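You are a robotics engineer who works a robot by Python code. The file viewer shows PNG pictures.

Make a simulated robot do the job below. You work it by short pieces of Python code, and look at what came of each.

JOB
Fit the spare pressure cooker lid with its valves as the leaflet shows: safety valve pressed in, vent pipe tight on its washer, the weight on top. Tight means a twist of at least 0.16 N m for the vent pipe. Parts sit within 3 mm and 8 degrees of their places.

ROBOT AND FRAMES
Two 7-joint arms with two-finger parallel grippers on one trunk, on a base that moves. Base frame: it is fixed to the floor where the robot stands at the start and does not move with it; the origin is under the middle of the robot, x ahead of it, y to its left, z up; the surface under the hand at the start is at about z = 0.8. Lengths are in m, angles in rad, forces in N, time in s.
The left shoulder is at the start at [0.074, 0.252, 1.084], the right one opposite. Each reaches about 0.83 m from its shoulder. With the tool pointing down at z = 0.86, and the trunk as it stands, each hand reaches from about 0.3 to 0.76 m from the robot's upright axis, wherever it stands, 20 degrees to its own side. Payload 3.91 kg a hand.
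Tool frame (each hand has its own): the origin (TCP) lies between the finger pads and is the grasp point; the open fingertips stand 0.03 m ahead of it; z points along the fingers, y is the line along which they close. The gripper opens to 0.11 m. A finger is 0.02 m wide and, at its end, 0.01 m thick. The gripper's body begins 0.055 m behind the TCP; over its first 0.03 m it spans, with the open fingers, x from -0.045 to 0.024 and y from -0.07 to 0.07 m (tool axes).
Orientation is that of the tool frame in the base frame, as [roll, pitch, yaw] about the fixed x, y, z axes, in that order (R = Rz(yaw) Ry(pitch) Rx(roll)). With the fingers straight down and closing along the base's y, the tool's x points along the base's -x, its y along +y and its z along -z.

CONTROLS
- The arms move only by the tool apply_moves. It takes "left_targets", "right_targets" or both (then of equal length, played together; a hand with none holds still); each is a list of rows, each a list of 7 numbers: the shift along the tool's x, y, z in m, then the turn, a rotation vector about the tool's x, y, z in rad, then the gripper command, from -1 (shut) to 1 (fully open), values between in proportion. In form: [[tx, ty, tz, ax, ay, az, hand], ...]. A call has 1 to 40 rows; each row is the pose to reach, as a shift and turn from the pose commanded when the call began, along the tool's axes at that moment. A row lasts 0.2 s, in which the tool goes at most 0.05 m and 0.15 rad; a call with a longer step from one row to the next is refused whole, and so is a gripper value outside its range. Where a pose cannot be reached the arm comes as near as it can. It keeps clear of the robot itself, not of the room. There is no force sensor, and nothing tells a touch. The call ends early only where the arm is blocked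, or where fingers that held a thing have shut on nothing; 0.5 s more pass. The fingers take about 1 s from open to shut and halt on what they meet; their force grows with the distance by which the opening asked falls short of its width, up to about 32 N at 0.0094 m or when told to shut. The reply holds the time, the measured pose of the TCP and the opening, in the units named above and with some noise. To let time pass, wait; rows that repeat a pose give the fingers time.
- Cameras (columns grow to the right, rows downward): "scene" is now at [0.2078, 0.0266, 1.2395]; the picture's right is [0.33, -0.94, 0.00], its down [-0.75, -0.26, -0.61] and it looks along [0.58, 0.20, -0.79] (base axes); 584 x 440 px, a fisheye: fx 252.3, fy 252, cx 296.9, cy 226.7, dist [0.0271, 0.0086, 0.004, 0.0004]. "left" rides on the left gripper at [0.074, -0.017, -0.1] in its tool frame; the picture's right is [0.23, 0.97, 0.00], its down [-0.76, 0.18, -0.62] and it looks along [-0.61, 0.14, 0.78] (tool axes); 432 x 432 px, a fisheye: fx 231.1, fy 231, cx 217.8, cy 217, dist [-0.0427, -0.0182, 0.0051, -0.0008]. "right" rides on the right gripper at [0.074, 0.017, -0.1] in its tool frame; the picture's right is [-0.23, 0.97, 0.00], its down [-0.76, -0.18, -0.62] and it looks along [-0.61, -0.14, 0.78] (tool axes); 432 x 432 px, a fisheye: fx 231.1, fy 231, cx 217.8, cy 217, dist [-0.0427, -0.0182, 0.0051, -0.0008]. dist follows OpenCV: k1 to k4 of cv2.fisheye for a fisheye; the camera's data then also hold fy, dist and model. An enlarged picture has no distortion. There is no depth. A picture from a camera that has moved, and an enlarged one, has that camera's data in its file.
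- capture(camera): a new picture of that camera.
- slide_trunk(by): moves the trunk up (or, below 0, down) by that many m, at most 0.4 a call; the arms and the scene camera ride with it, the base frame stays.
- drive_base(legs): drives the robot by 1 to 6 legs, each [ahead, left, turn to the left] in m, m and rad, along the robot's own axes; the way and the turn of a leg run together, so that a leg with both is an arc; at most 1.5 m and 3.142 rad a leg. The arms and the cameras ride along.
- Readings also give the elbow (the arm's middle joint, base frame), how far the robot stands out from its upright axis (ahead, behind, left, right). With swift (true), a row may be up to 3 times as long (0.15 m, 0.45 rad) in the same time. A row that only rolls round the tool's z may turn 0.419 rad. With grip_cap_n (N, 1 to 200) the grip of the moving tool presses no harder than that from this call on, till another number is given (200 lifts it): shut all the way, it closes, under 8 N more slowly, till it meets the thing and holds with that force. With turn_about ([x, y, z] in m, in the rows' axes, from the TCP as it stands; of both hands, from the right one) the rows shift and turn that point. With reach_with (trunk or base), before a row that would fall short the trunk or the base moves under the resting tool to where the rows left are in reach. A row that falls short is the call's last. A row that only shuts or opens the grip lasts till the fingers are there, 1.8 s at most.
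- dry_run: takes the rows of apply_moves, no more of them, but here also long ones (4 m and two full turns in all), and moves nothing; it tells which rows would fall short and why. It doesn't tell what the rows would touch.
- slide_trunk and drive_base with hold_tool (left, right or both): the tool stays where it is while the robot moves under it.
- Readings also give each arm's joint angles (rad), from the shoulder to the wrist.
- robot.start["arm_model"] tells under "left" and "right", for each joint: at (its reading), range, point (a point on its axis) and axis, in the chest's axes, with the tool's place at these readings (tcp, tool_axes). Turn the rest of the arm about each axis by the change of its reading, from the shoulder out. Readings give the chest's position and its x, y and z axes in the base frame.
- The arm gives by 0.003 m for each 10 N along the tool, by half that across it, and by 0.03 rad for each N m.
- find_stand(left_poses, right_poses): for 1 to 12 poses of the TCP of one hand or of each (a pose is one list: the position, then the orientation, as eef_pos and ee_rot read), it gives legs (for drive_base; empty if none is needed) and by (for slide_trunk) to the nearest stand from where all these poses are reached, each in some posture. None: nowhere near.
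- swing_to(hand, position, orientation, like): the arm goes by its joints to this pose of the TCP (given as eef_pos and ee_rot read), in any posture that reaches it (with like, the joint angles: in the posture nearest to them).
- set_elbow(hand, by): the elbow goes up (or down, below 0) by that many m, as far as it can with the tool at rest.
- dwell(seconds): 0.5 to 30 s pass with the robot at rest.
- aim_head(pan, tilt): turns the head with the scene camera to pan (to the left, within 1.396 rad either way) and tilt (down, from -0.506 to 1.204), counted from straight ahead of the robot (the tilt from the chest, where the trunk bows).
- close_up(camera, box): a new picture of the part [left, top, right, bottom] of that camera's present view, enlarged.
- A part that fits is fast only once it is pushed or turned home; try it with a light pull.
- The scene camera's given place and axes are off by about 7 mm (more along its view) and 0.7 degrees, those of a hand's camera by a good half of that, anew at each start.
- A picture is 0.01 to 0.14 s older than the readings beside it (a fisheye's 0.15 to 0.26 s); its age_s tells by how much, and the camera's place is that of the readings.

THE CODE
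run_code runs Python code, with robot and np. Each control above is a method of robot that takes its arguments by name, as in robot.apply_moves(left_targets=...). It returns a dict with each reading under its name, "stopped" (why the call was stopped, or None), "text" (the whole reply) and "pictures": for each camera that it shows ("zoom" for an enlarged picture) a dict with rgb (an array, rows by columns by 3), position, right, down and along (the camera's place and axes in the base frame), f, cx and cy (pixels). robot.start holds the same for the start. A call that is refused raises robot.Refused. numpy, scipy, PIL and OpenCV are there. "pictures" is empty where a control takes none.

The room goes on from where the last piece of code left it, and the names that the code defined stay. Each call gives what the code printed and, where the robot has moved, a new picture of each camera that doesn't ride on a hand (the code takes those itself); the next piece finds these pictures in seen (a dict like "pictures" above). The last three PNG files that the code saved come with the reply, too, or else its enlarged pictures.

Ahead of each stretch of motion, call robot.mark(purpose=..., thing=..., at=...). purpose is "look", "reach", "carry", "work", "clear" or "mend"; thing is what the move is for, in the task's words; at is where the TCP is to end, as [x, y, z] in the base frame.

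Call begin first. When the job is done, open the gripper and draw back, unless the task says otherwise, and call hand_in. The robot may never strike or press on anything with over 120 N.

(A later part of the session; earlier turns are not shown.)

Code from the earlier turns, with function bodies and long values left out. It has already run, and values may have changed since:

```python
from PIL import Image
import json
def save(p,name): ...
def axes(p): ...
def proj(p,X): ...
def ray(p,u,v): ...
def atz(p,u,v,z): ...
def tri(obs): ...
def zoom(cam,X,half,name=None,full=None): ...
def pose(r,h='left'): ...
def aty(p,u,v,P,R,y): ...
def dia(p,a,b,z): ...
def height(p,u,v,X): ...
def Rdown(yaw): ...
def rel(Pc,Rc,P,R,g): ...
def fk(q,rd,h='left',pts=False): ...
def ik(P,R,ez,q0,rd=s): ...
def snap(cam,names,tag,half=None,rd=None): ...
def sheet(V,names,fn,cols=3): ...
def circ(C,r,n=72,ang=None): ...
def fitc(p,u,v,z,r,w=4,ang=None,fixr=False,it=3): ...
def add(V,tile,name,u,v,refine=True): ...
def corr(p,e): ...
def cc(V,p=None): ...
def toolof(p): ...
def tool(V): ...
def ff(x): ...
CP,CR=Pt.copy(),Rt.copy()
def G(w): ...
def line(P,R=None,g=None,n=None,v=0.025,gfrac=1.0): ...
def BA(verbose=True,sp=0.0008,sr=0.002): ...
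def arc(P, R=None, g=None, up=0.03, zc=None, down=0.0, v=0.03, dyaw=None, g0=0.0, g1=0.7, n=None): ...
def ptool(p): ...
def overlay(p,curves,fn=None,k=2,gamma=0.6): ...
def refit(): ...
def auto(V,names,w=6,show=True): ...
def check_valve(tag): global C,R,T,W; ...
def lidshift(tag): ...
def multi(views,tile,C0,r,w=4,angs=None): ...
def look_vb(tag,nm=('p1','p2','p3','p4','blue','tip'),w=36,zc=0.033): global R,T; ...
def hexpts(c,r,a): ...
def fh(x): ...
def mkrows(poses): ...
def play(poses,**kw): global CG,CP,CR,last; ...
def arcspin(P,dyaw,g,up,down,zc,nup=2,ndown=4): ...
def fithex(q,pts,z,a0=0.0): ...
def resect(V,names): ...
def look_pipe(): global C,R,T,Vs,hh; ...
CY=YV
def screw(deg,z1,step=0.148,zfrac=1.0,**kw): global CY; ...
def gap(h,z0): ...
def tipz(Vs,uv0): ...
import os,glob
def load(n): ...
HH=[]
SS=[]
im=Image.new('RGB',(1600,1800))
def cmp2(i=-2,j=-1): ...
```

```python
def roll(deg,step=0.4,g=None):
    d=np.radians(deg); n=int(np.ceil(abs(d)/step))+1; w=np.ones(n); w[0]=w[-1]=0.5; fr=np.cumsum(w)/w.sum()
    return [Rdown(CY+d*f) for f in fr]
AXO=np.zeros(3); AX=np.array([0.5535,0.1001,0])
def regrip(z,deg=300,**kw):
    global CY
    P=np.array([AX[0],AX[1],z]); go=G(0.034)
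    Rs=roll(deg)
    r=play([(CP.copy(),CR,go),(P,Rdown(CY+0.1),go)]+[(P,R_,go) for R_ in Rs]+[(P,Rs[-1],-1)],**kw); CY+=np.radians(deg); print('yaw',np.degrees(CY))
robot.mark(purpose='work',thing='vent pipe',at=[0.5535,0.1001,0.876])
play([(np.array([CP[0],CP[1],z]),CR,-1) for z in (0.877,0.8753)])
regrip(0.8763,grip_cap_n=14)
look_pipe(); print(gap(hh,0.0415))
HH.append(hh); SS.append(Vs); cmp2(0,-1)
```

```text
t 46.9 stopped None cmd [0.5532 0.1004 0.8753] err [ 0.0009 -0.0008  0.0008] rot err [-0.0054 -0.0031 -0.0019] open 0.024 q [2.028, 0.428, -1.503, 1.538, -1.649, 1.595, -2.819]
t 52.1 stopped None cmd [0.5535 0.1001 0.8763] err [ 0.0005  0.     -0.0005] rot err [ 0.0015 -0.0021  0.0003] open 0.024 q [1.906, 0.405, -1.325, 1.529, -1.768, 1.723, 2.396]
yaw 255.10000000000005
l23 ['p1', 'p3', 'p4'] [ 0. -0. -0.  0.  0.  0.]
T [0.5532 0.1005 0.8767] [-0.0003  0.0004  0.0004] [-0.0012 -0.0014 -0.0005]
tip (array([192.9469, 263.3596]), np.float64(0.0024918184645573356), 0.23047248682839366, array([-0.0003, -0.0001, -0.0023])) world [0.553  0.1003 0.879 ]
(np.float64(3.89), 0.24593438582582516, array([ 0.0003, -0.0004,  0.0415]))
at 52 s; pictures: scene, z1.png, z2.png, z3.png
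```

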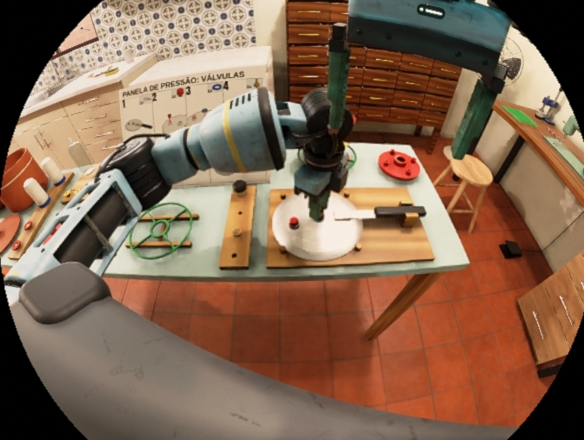

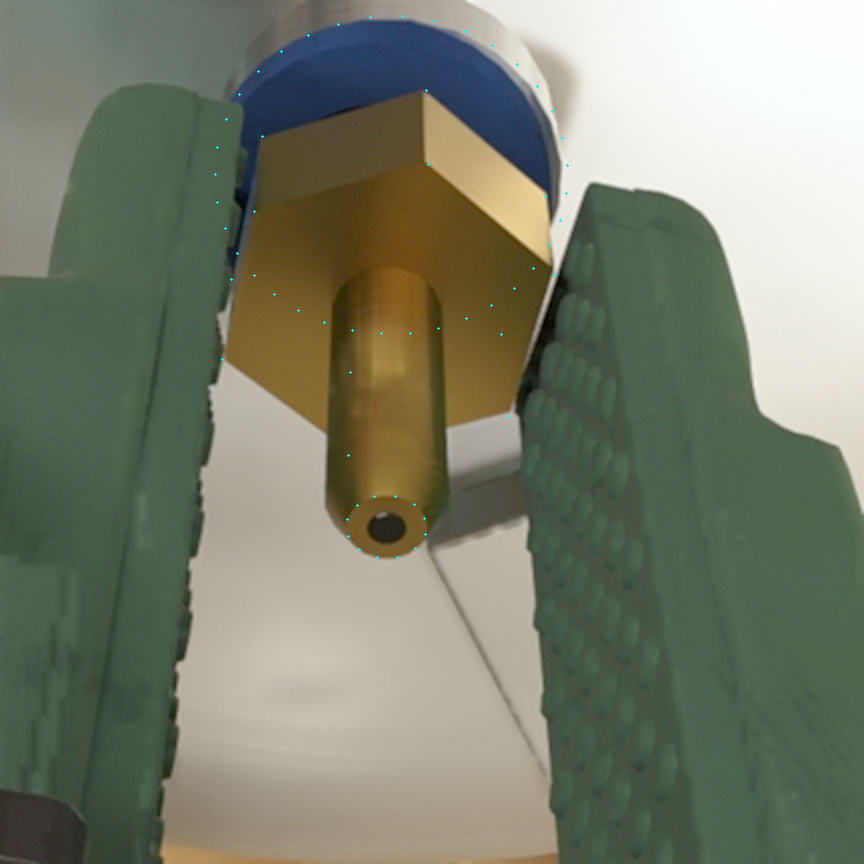

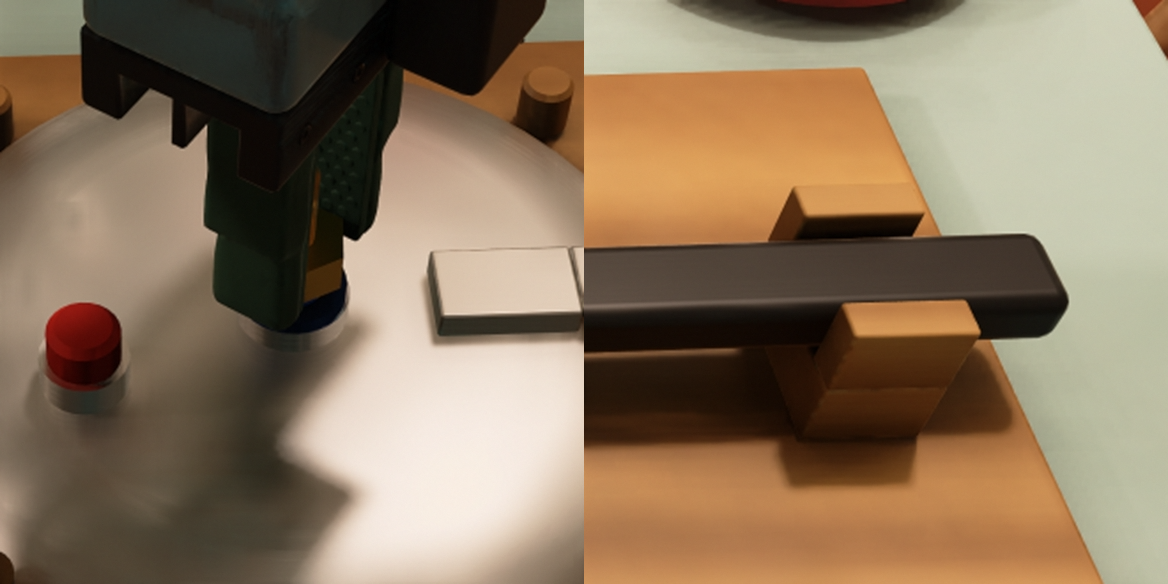

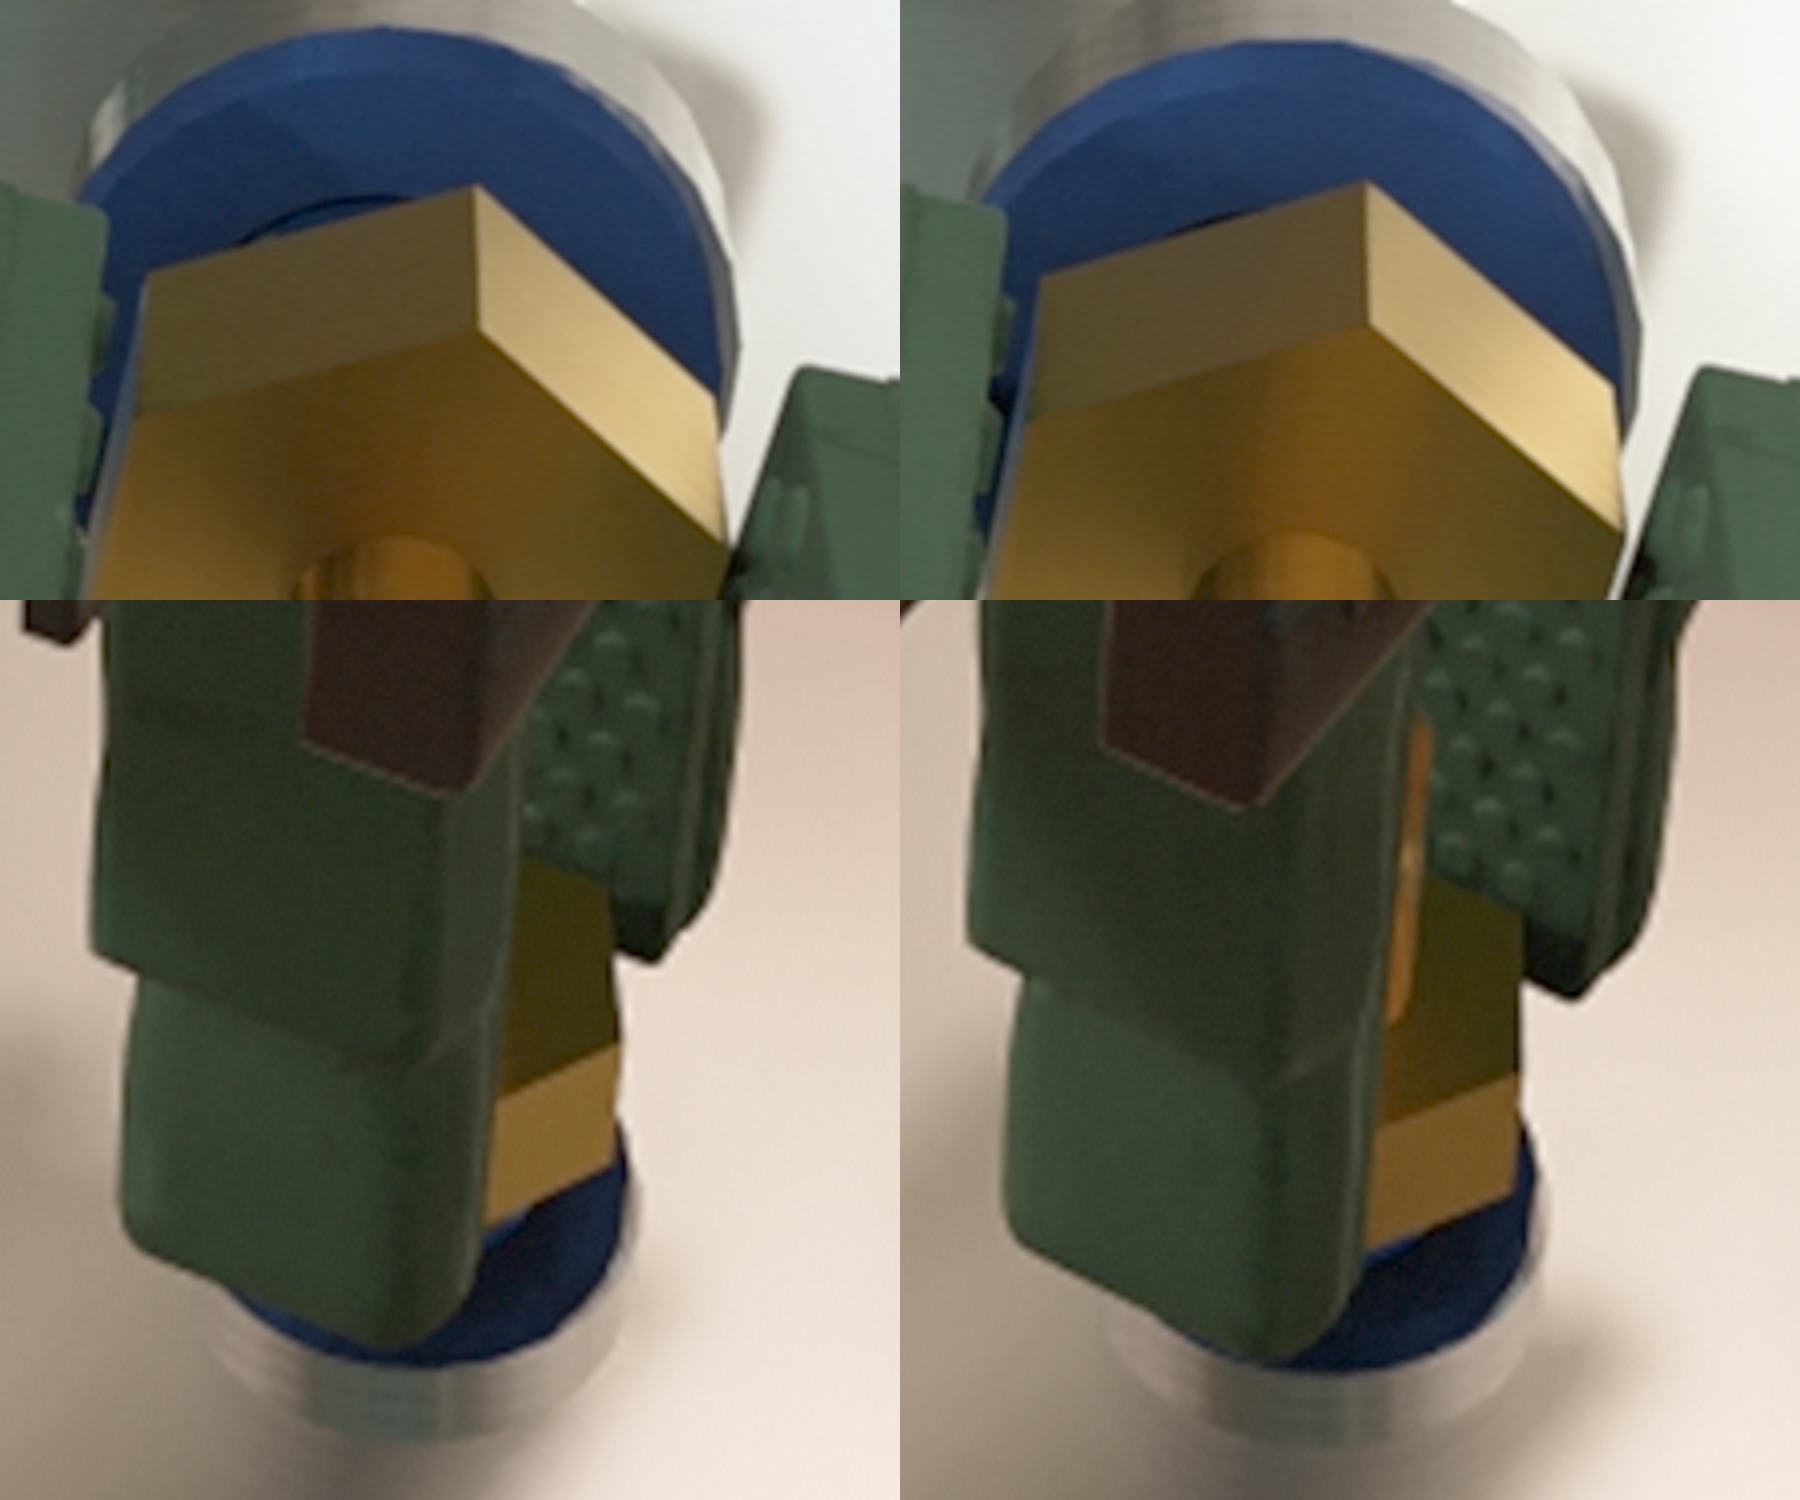

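```python
def stroke(deg,z,step=0.3,**kw):
    global CY
    P=np.array([AX[0],AX[1],z]); Rs=roll(-deg,step)
    r=play([(P,R_,-1) for R_ in Rs],**kw); CY-=np.radians(deg); print('yaw',np.degrees(CY)); return r
stroke(300,0.8748,step=0.295)
look_pipe(); print(gap(hh,0.0405))
HH.append(hh); SS.append(Vs); cmp2(4,-1)
```

```text
t 56.3 stopped None cmd [0.5535 0.1001 0.8748] err [ 0.     -0.0006  0.0008] rot err [-0.0018  0.0032  0.0001] open 0.024 q [2.026, 0.421, -1.508, 1.524, -1.644, 1.593, -2.826]
yaw -44.899999999999956
l24 ['p1', 'p3'] [ 0.1 -0.1 -0.1  0.1]
T [0.5539 0.1005 0.8751] [0.0004 0.0004 0.0003] [-0.0021  0.0018 -0.0055]
tip (array([192.1057, 263.1766]), np.float64(0.0025003921610907715), 0.013059187847401938, array([-0.0003, -0.0002, -0.0023])) world [0.554  0.1001 0.8774]
(np.float64(2.97), 0.2557238896224412, array([ 0.0004, -0.0003,  0.0405]))
at 56 s; pictures: scene, z1.png, z2.png, z3.png
```

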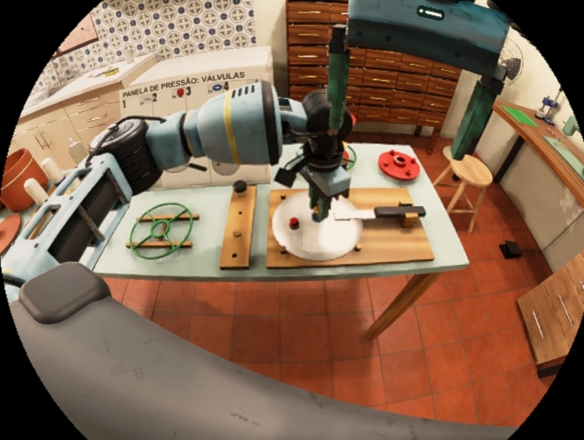

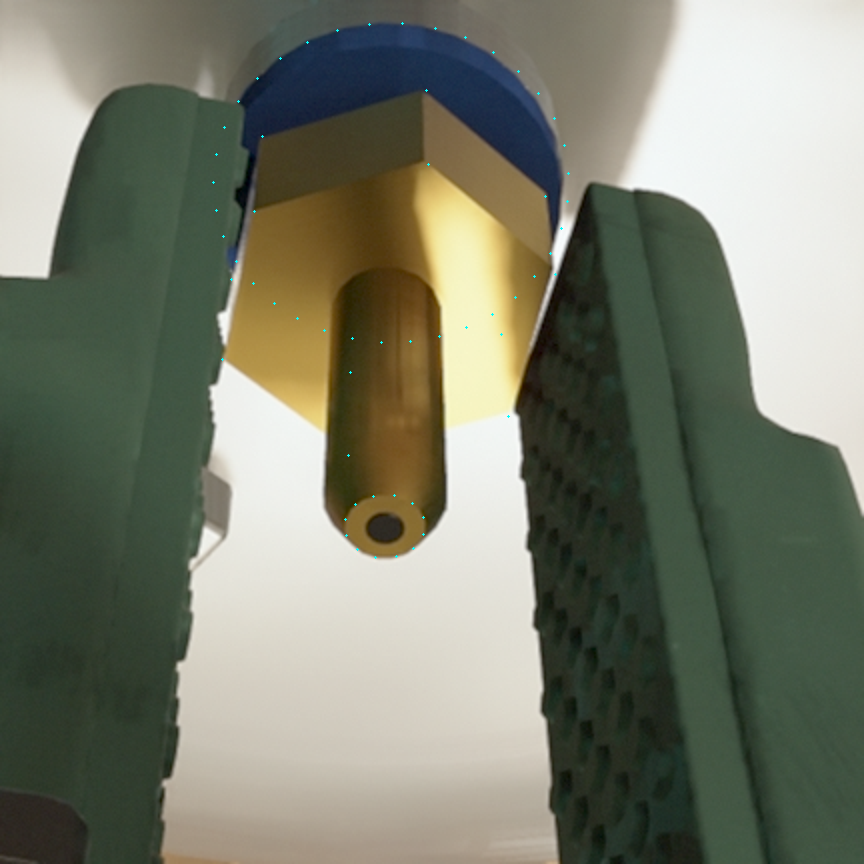

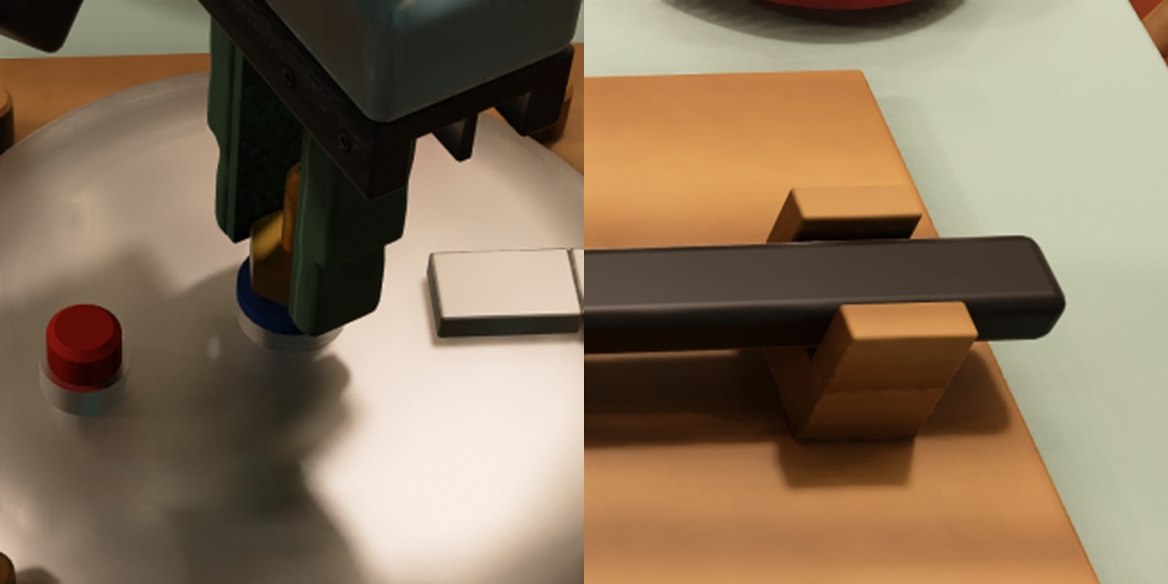

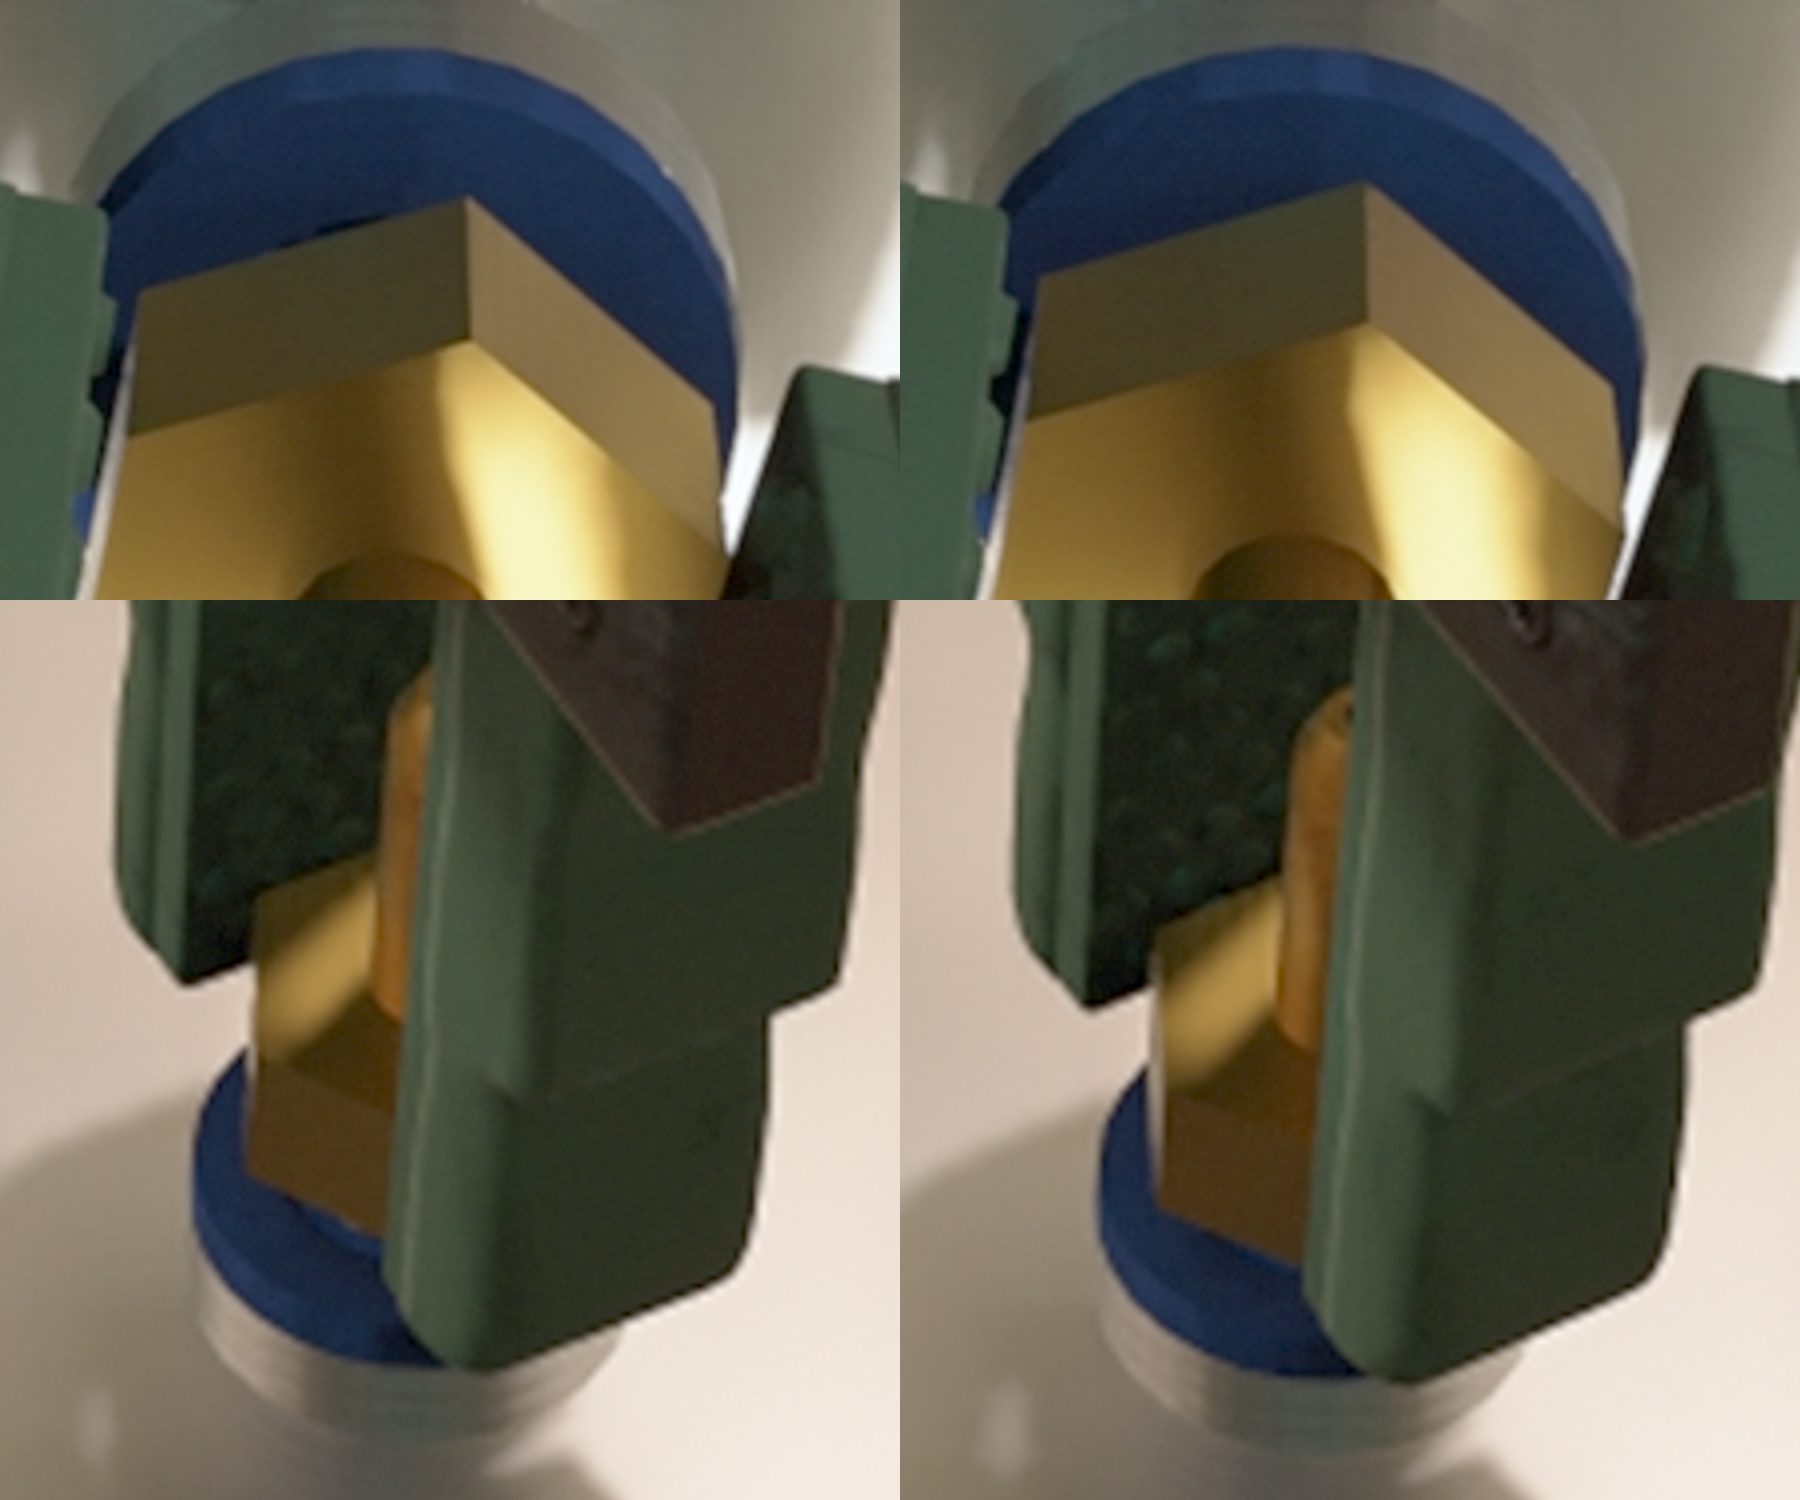

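```python
regrip(0.875)
look_pipe(); HH.append(hh); SS.append(Vs); print(gap(hh,0.0403))
stroke(300,0.8736,step=0.295)
look_pipe(); print(gap(hh,0.0395))
HH.append(hh); SS.append(Vs); cmp2(-3,-1)
```

```text
t 61.4 stopped None cmd [0.5535 0.1001 0.875 ] err [-0.0001 -0.0011  0.0005] rot err [-0.0057  0.0021  0.0043] open 0.024 q [1.908, 0.407, -1.34, 1.527, -1.761, 1.707, 2.402]
yaw 255.10000000000005
l25 ['p1', 'p3', 'p4'] [-0.1  0.   0.3  0.2 -0.1 -0.1]
T [0.5545 0.1003 0.8759] [0.001  0.0002 0.0009] [-0.0026  0.0118 -0.0047]
tip (array([193.9164, 260.9973]), np.float64(0.0024852681882097383), 0.2417822995689035, array([ 0.0001, -0.    , -0.0023])) world [0.5545 0.1004 0.8782]
(np.float64(2.05), 0.9096193874327538, array([-0.    ,  0.0006,  0.0403]))
t 65.6 stopped None cmd [0.5535 0.1001 0.8736] err [ 0.0006 -0.0002 -0.0003] rot err [-0.0054 -0.0031 -0.0019] open 0.024 q [2.028, 0.424, -1.511, 1.532, -1.648, 1.588, -2.822]
yaw -44.899999999999956
l26 ['p1', 'p3'] [ 0.2 -0.1 -0.1  0. ]
T [0.5544 0.1007 0.8732] [ 0.0009  0.0006 -0.0004] [-0.0054 -0.     -0.0087]
tip (array([193.5024, 261.4523]), np.float64(0.0024990869331444946), 0.052297295118508114, array([-0.    , -0.0001, -0.0023])) world [0.5544 0.1006 0.8754]
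(np.float64(2.7), 0.22455728548172393, array([ 0.0007, -0.0002,  0.0395]))
at 66 s; pictures: scene, z1.png, z2.png, z3.png
```

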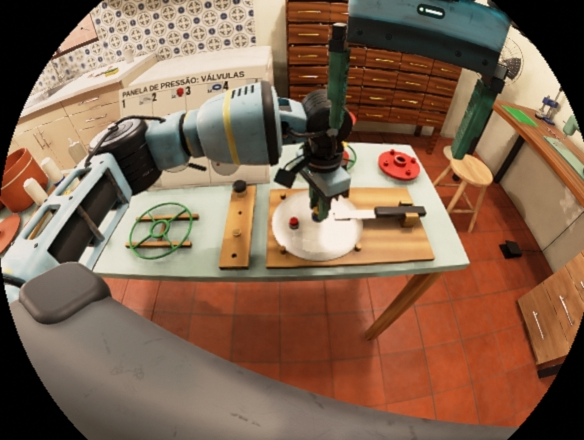

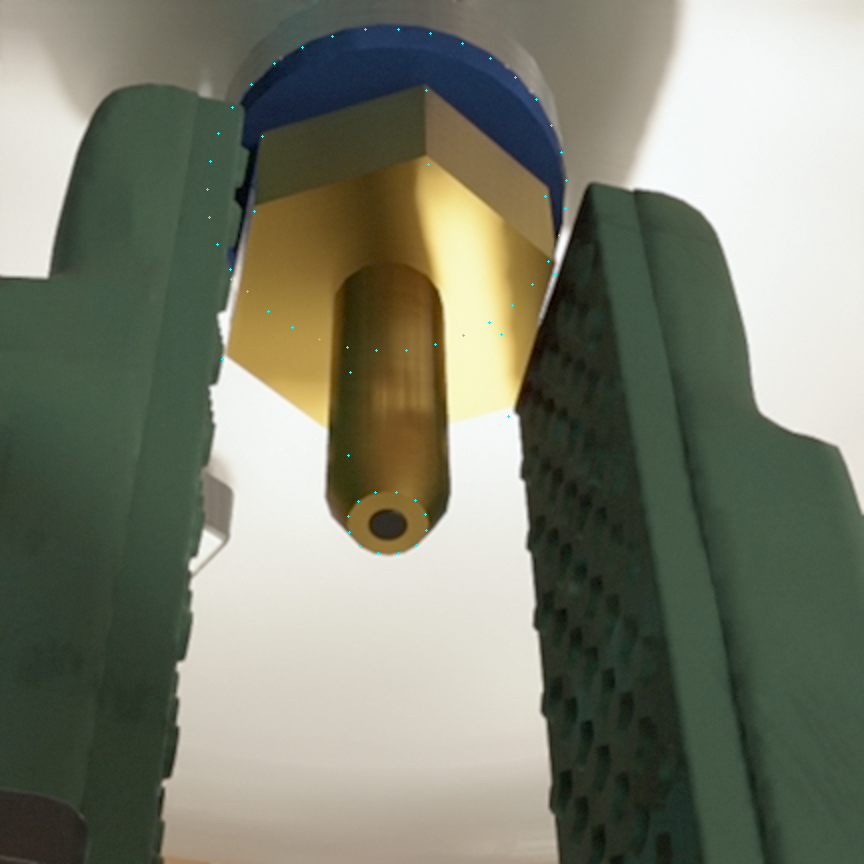

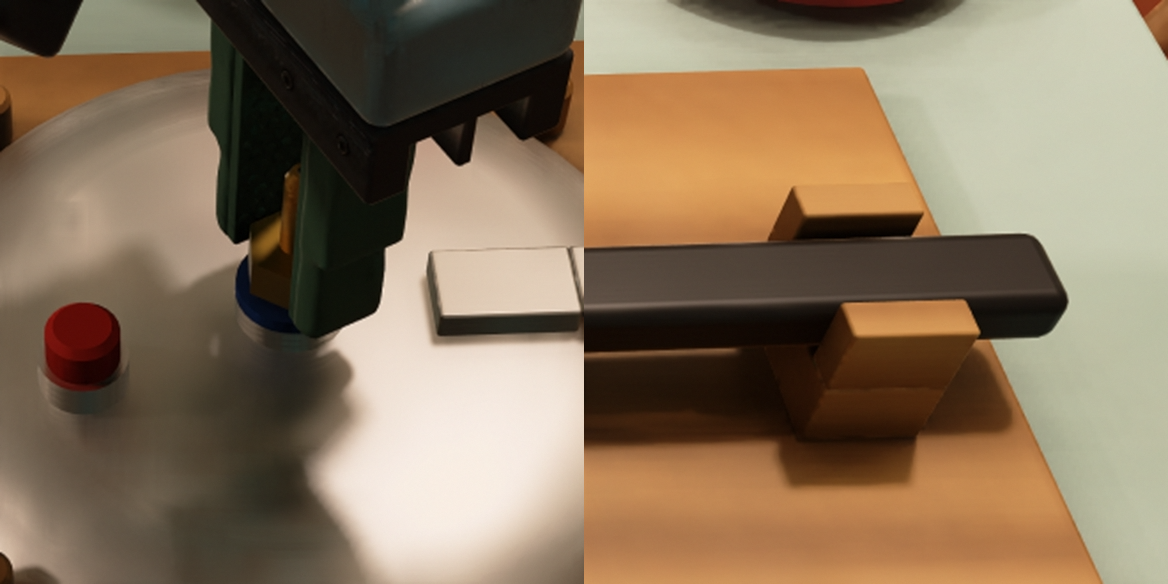

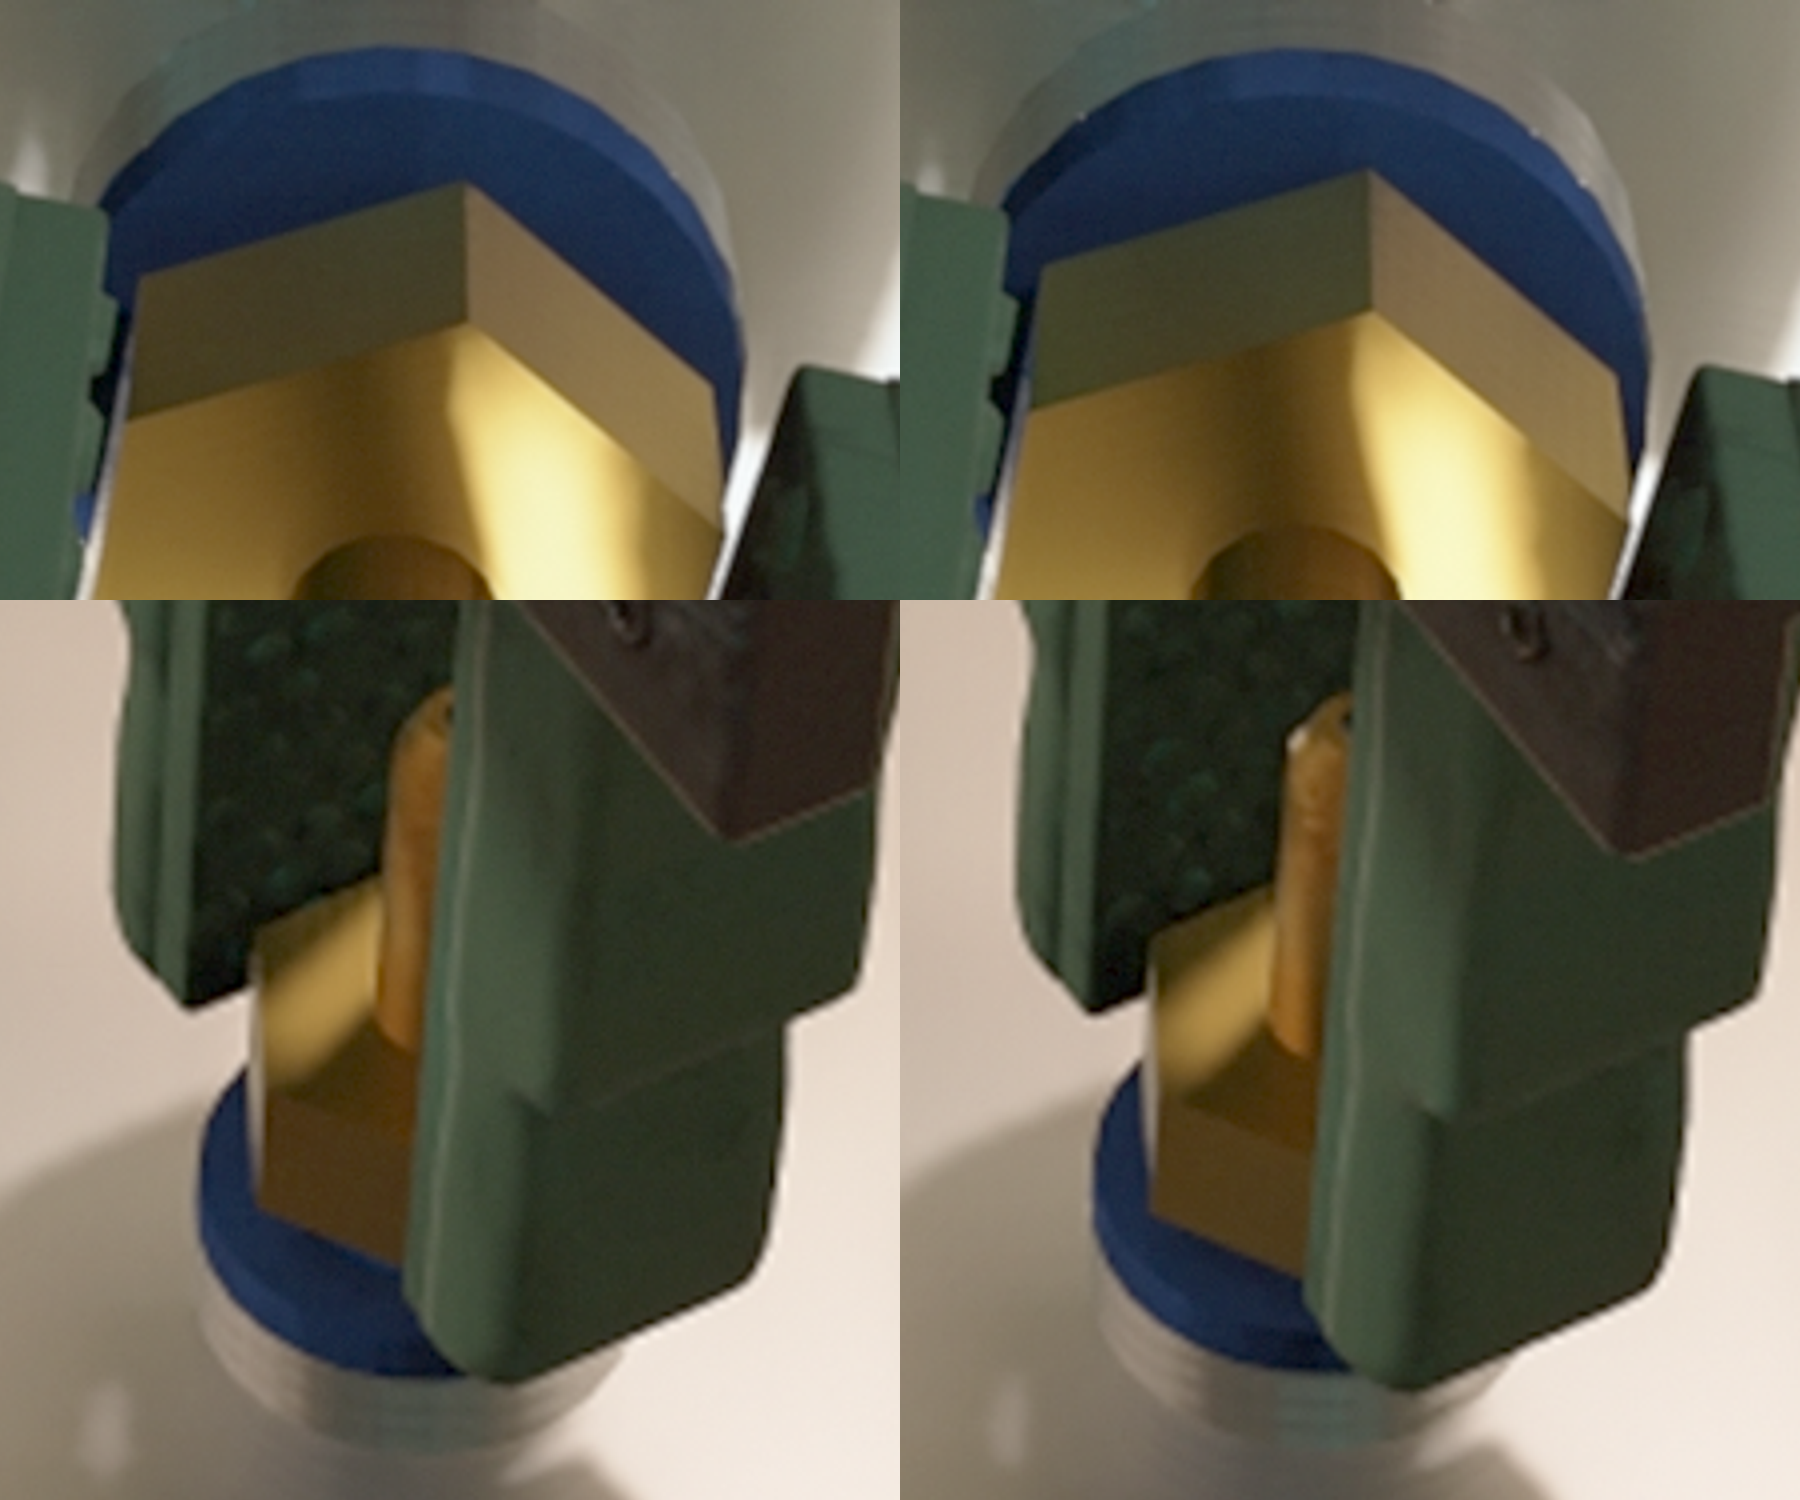

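```python
q=ptool(hh)
for gp in (0,0.001,0.002):
    print(gp,4*(proj(q,hexpts([0,0,0.0345],0.0125,0))[0,1]-proj(q,circ([0,0,0.0385+gp],0.014,180))[:,1].min()))
regrip(0.8737)
look_pipe(); HH.append(hh); SS.append(Vs); cmp2(-3,-1)
```

```text
0 93.34121251659815
0.001 104.58583360334944
0.002 115.71245394276855
t 70.7 stopped None cmd [0.5535 0.1001 0.8737] err [0.0004 0.0001 0.0001] rot err [ 0.0006 -0.0018 -0.0007] open 0.024 q [1.913, 0.407, -1.346, 1.529, -1.761, 1.705, 2.4]
yaw 255.10000000000005
l27 ['p1', 'p3', 'p4'] [ 0. -0.  0. -0. -0.  0.]
T [0.5532 0.1005 0.8746] [-0.0003  0.0004  0.0009] [-0.0004 -0.0016  0.0007]
tip (array([193.2337, 261.6251]), np.float64(0.002483900181422655), 0.23737680355781832, array([-0.0001, -0.0001, -0.0023])) world [0.5531 0.1004 0.8768]
at 71 s; pictures: scene, z1.png, z2.png, z3.png
```

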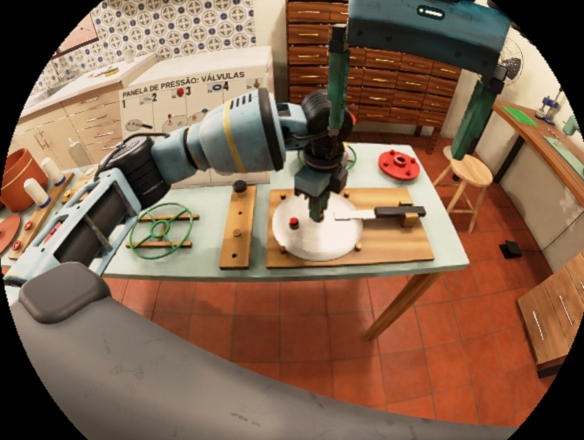

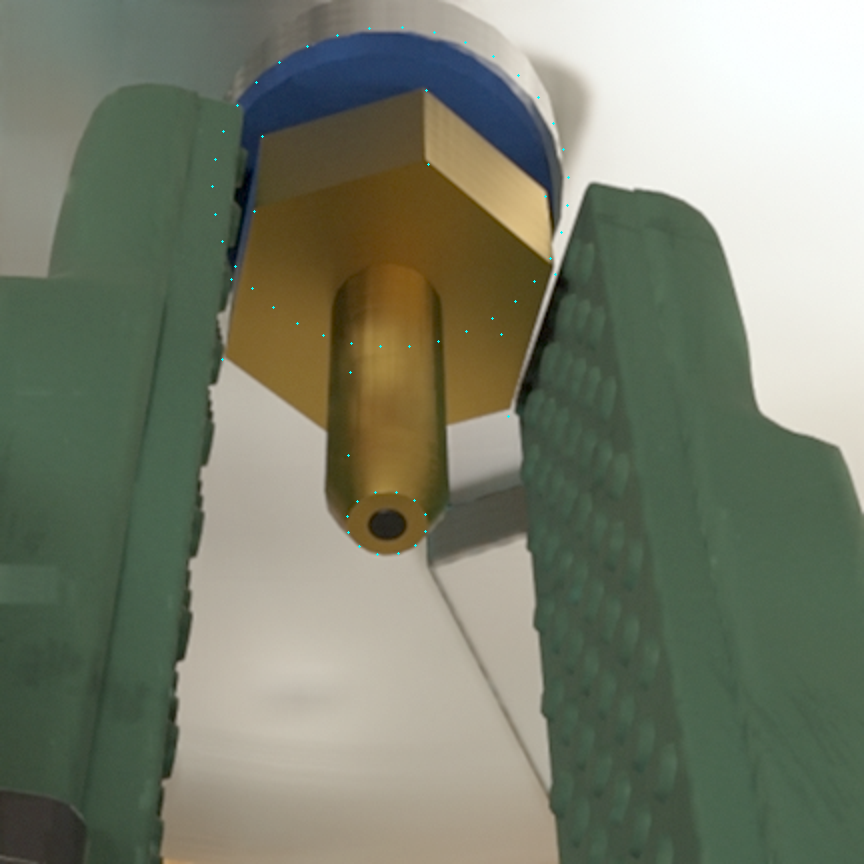

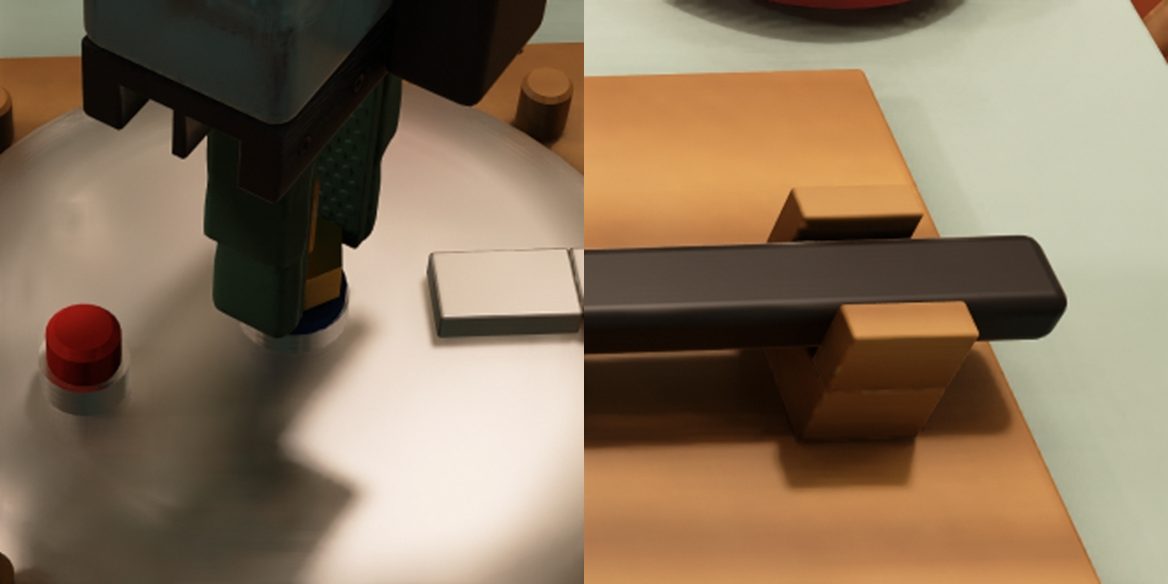

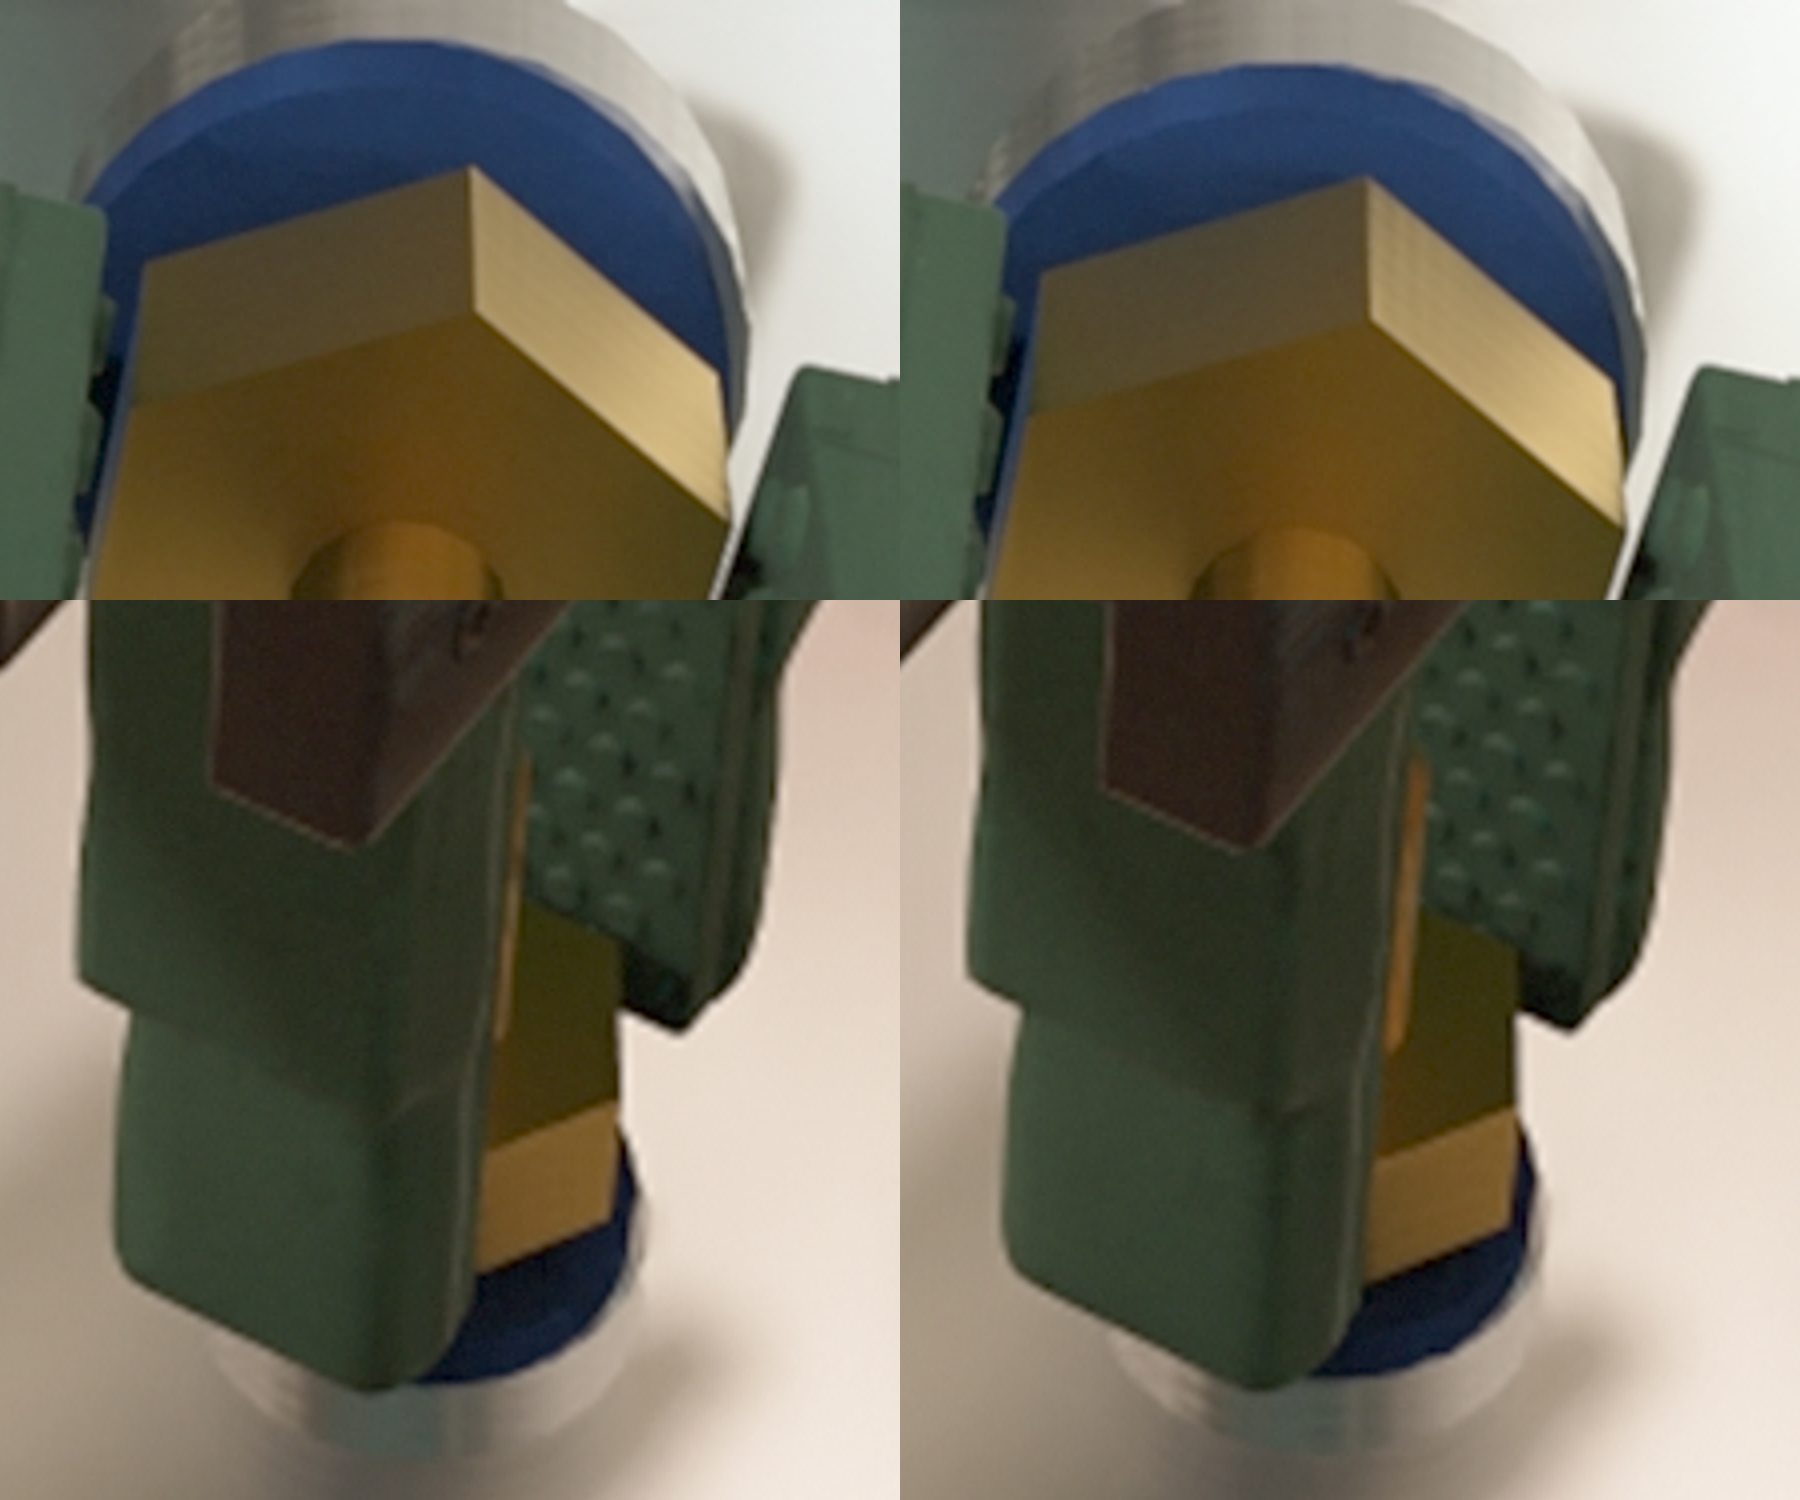

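```python
stroke(200,0.8726,step=0.295)
look_pipe(); HH.append(hh); SS.append(Vs); cmp2(2,-1)
```

```text
t 73.7 stopped None cmd [0.5535 0.1001 0.8726] err [0.0004 0.     0.0004] rot err [-0.0056  0.0007 -0.0011] open 0.024 q [2.005, 0.422, -1.484, 1.529, -1.663, 1.607, -1.08]
yaw 55.10000000000006
l28 ['p1', 'p2', 'p4'] [ 0.3 -0.1 -0.1  0.3 -0.2 -4.9]
T [0.5523 0.1027 0.8721] [-0.0012  0.0026 -0.0005] [-0.0012  0.0049 -0.0014]
tip (array([192.8702, 260.7641]), np.float64(0.0024947500954785456), 0.04163398335016405, array([ 0.0001, -0.0002, -0.0023])) world [0.5524 0.1025 0.8744]
at 74 s; pictures: scene, z1.png, z2.png, z3.png
```

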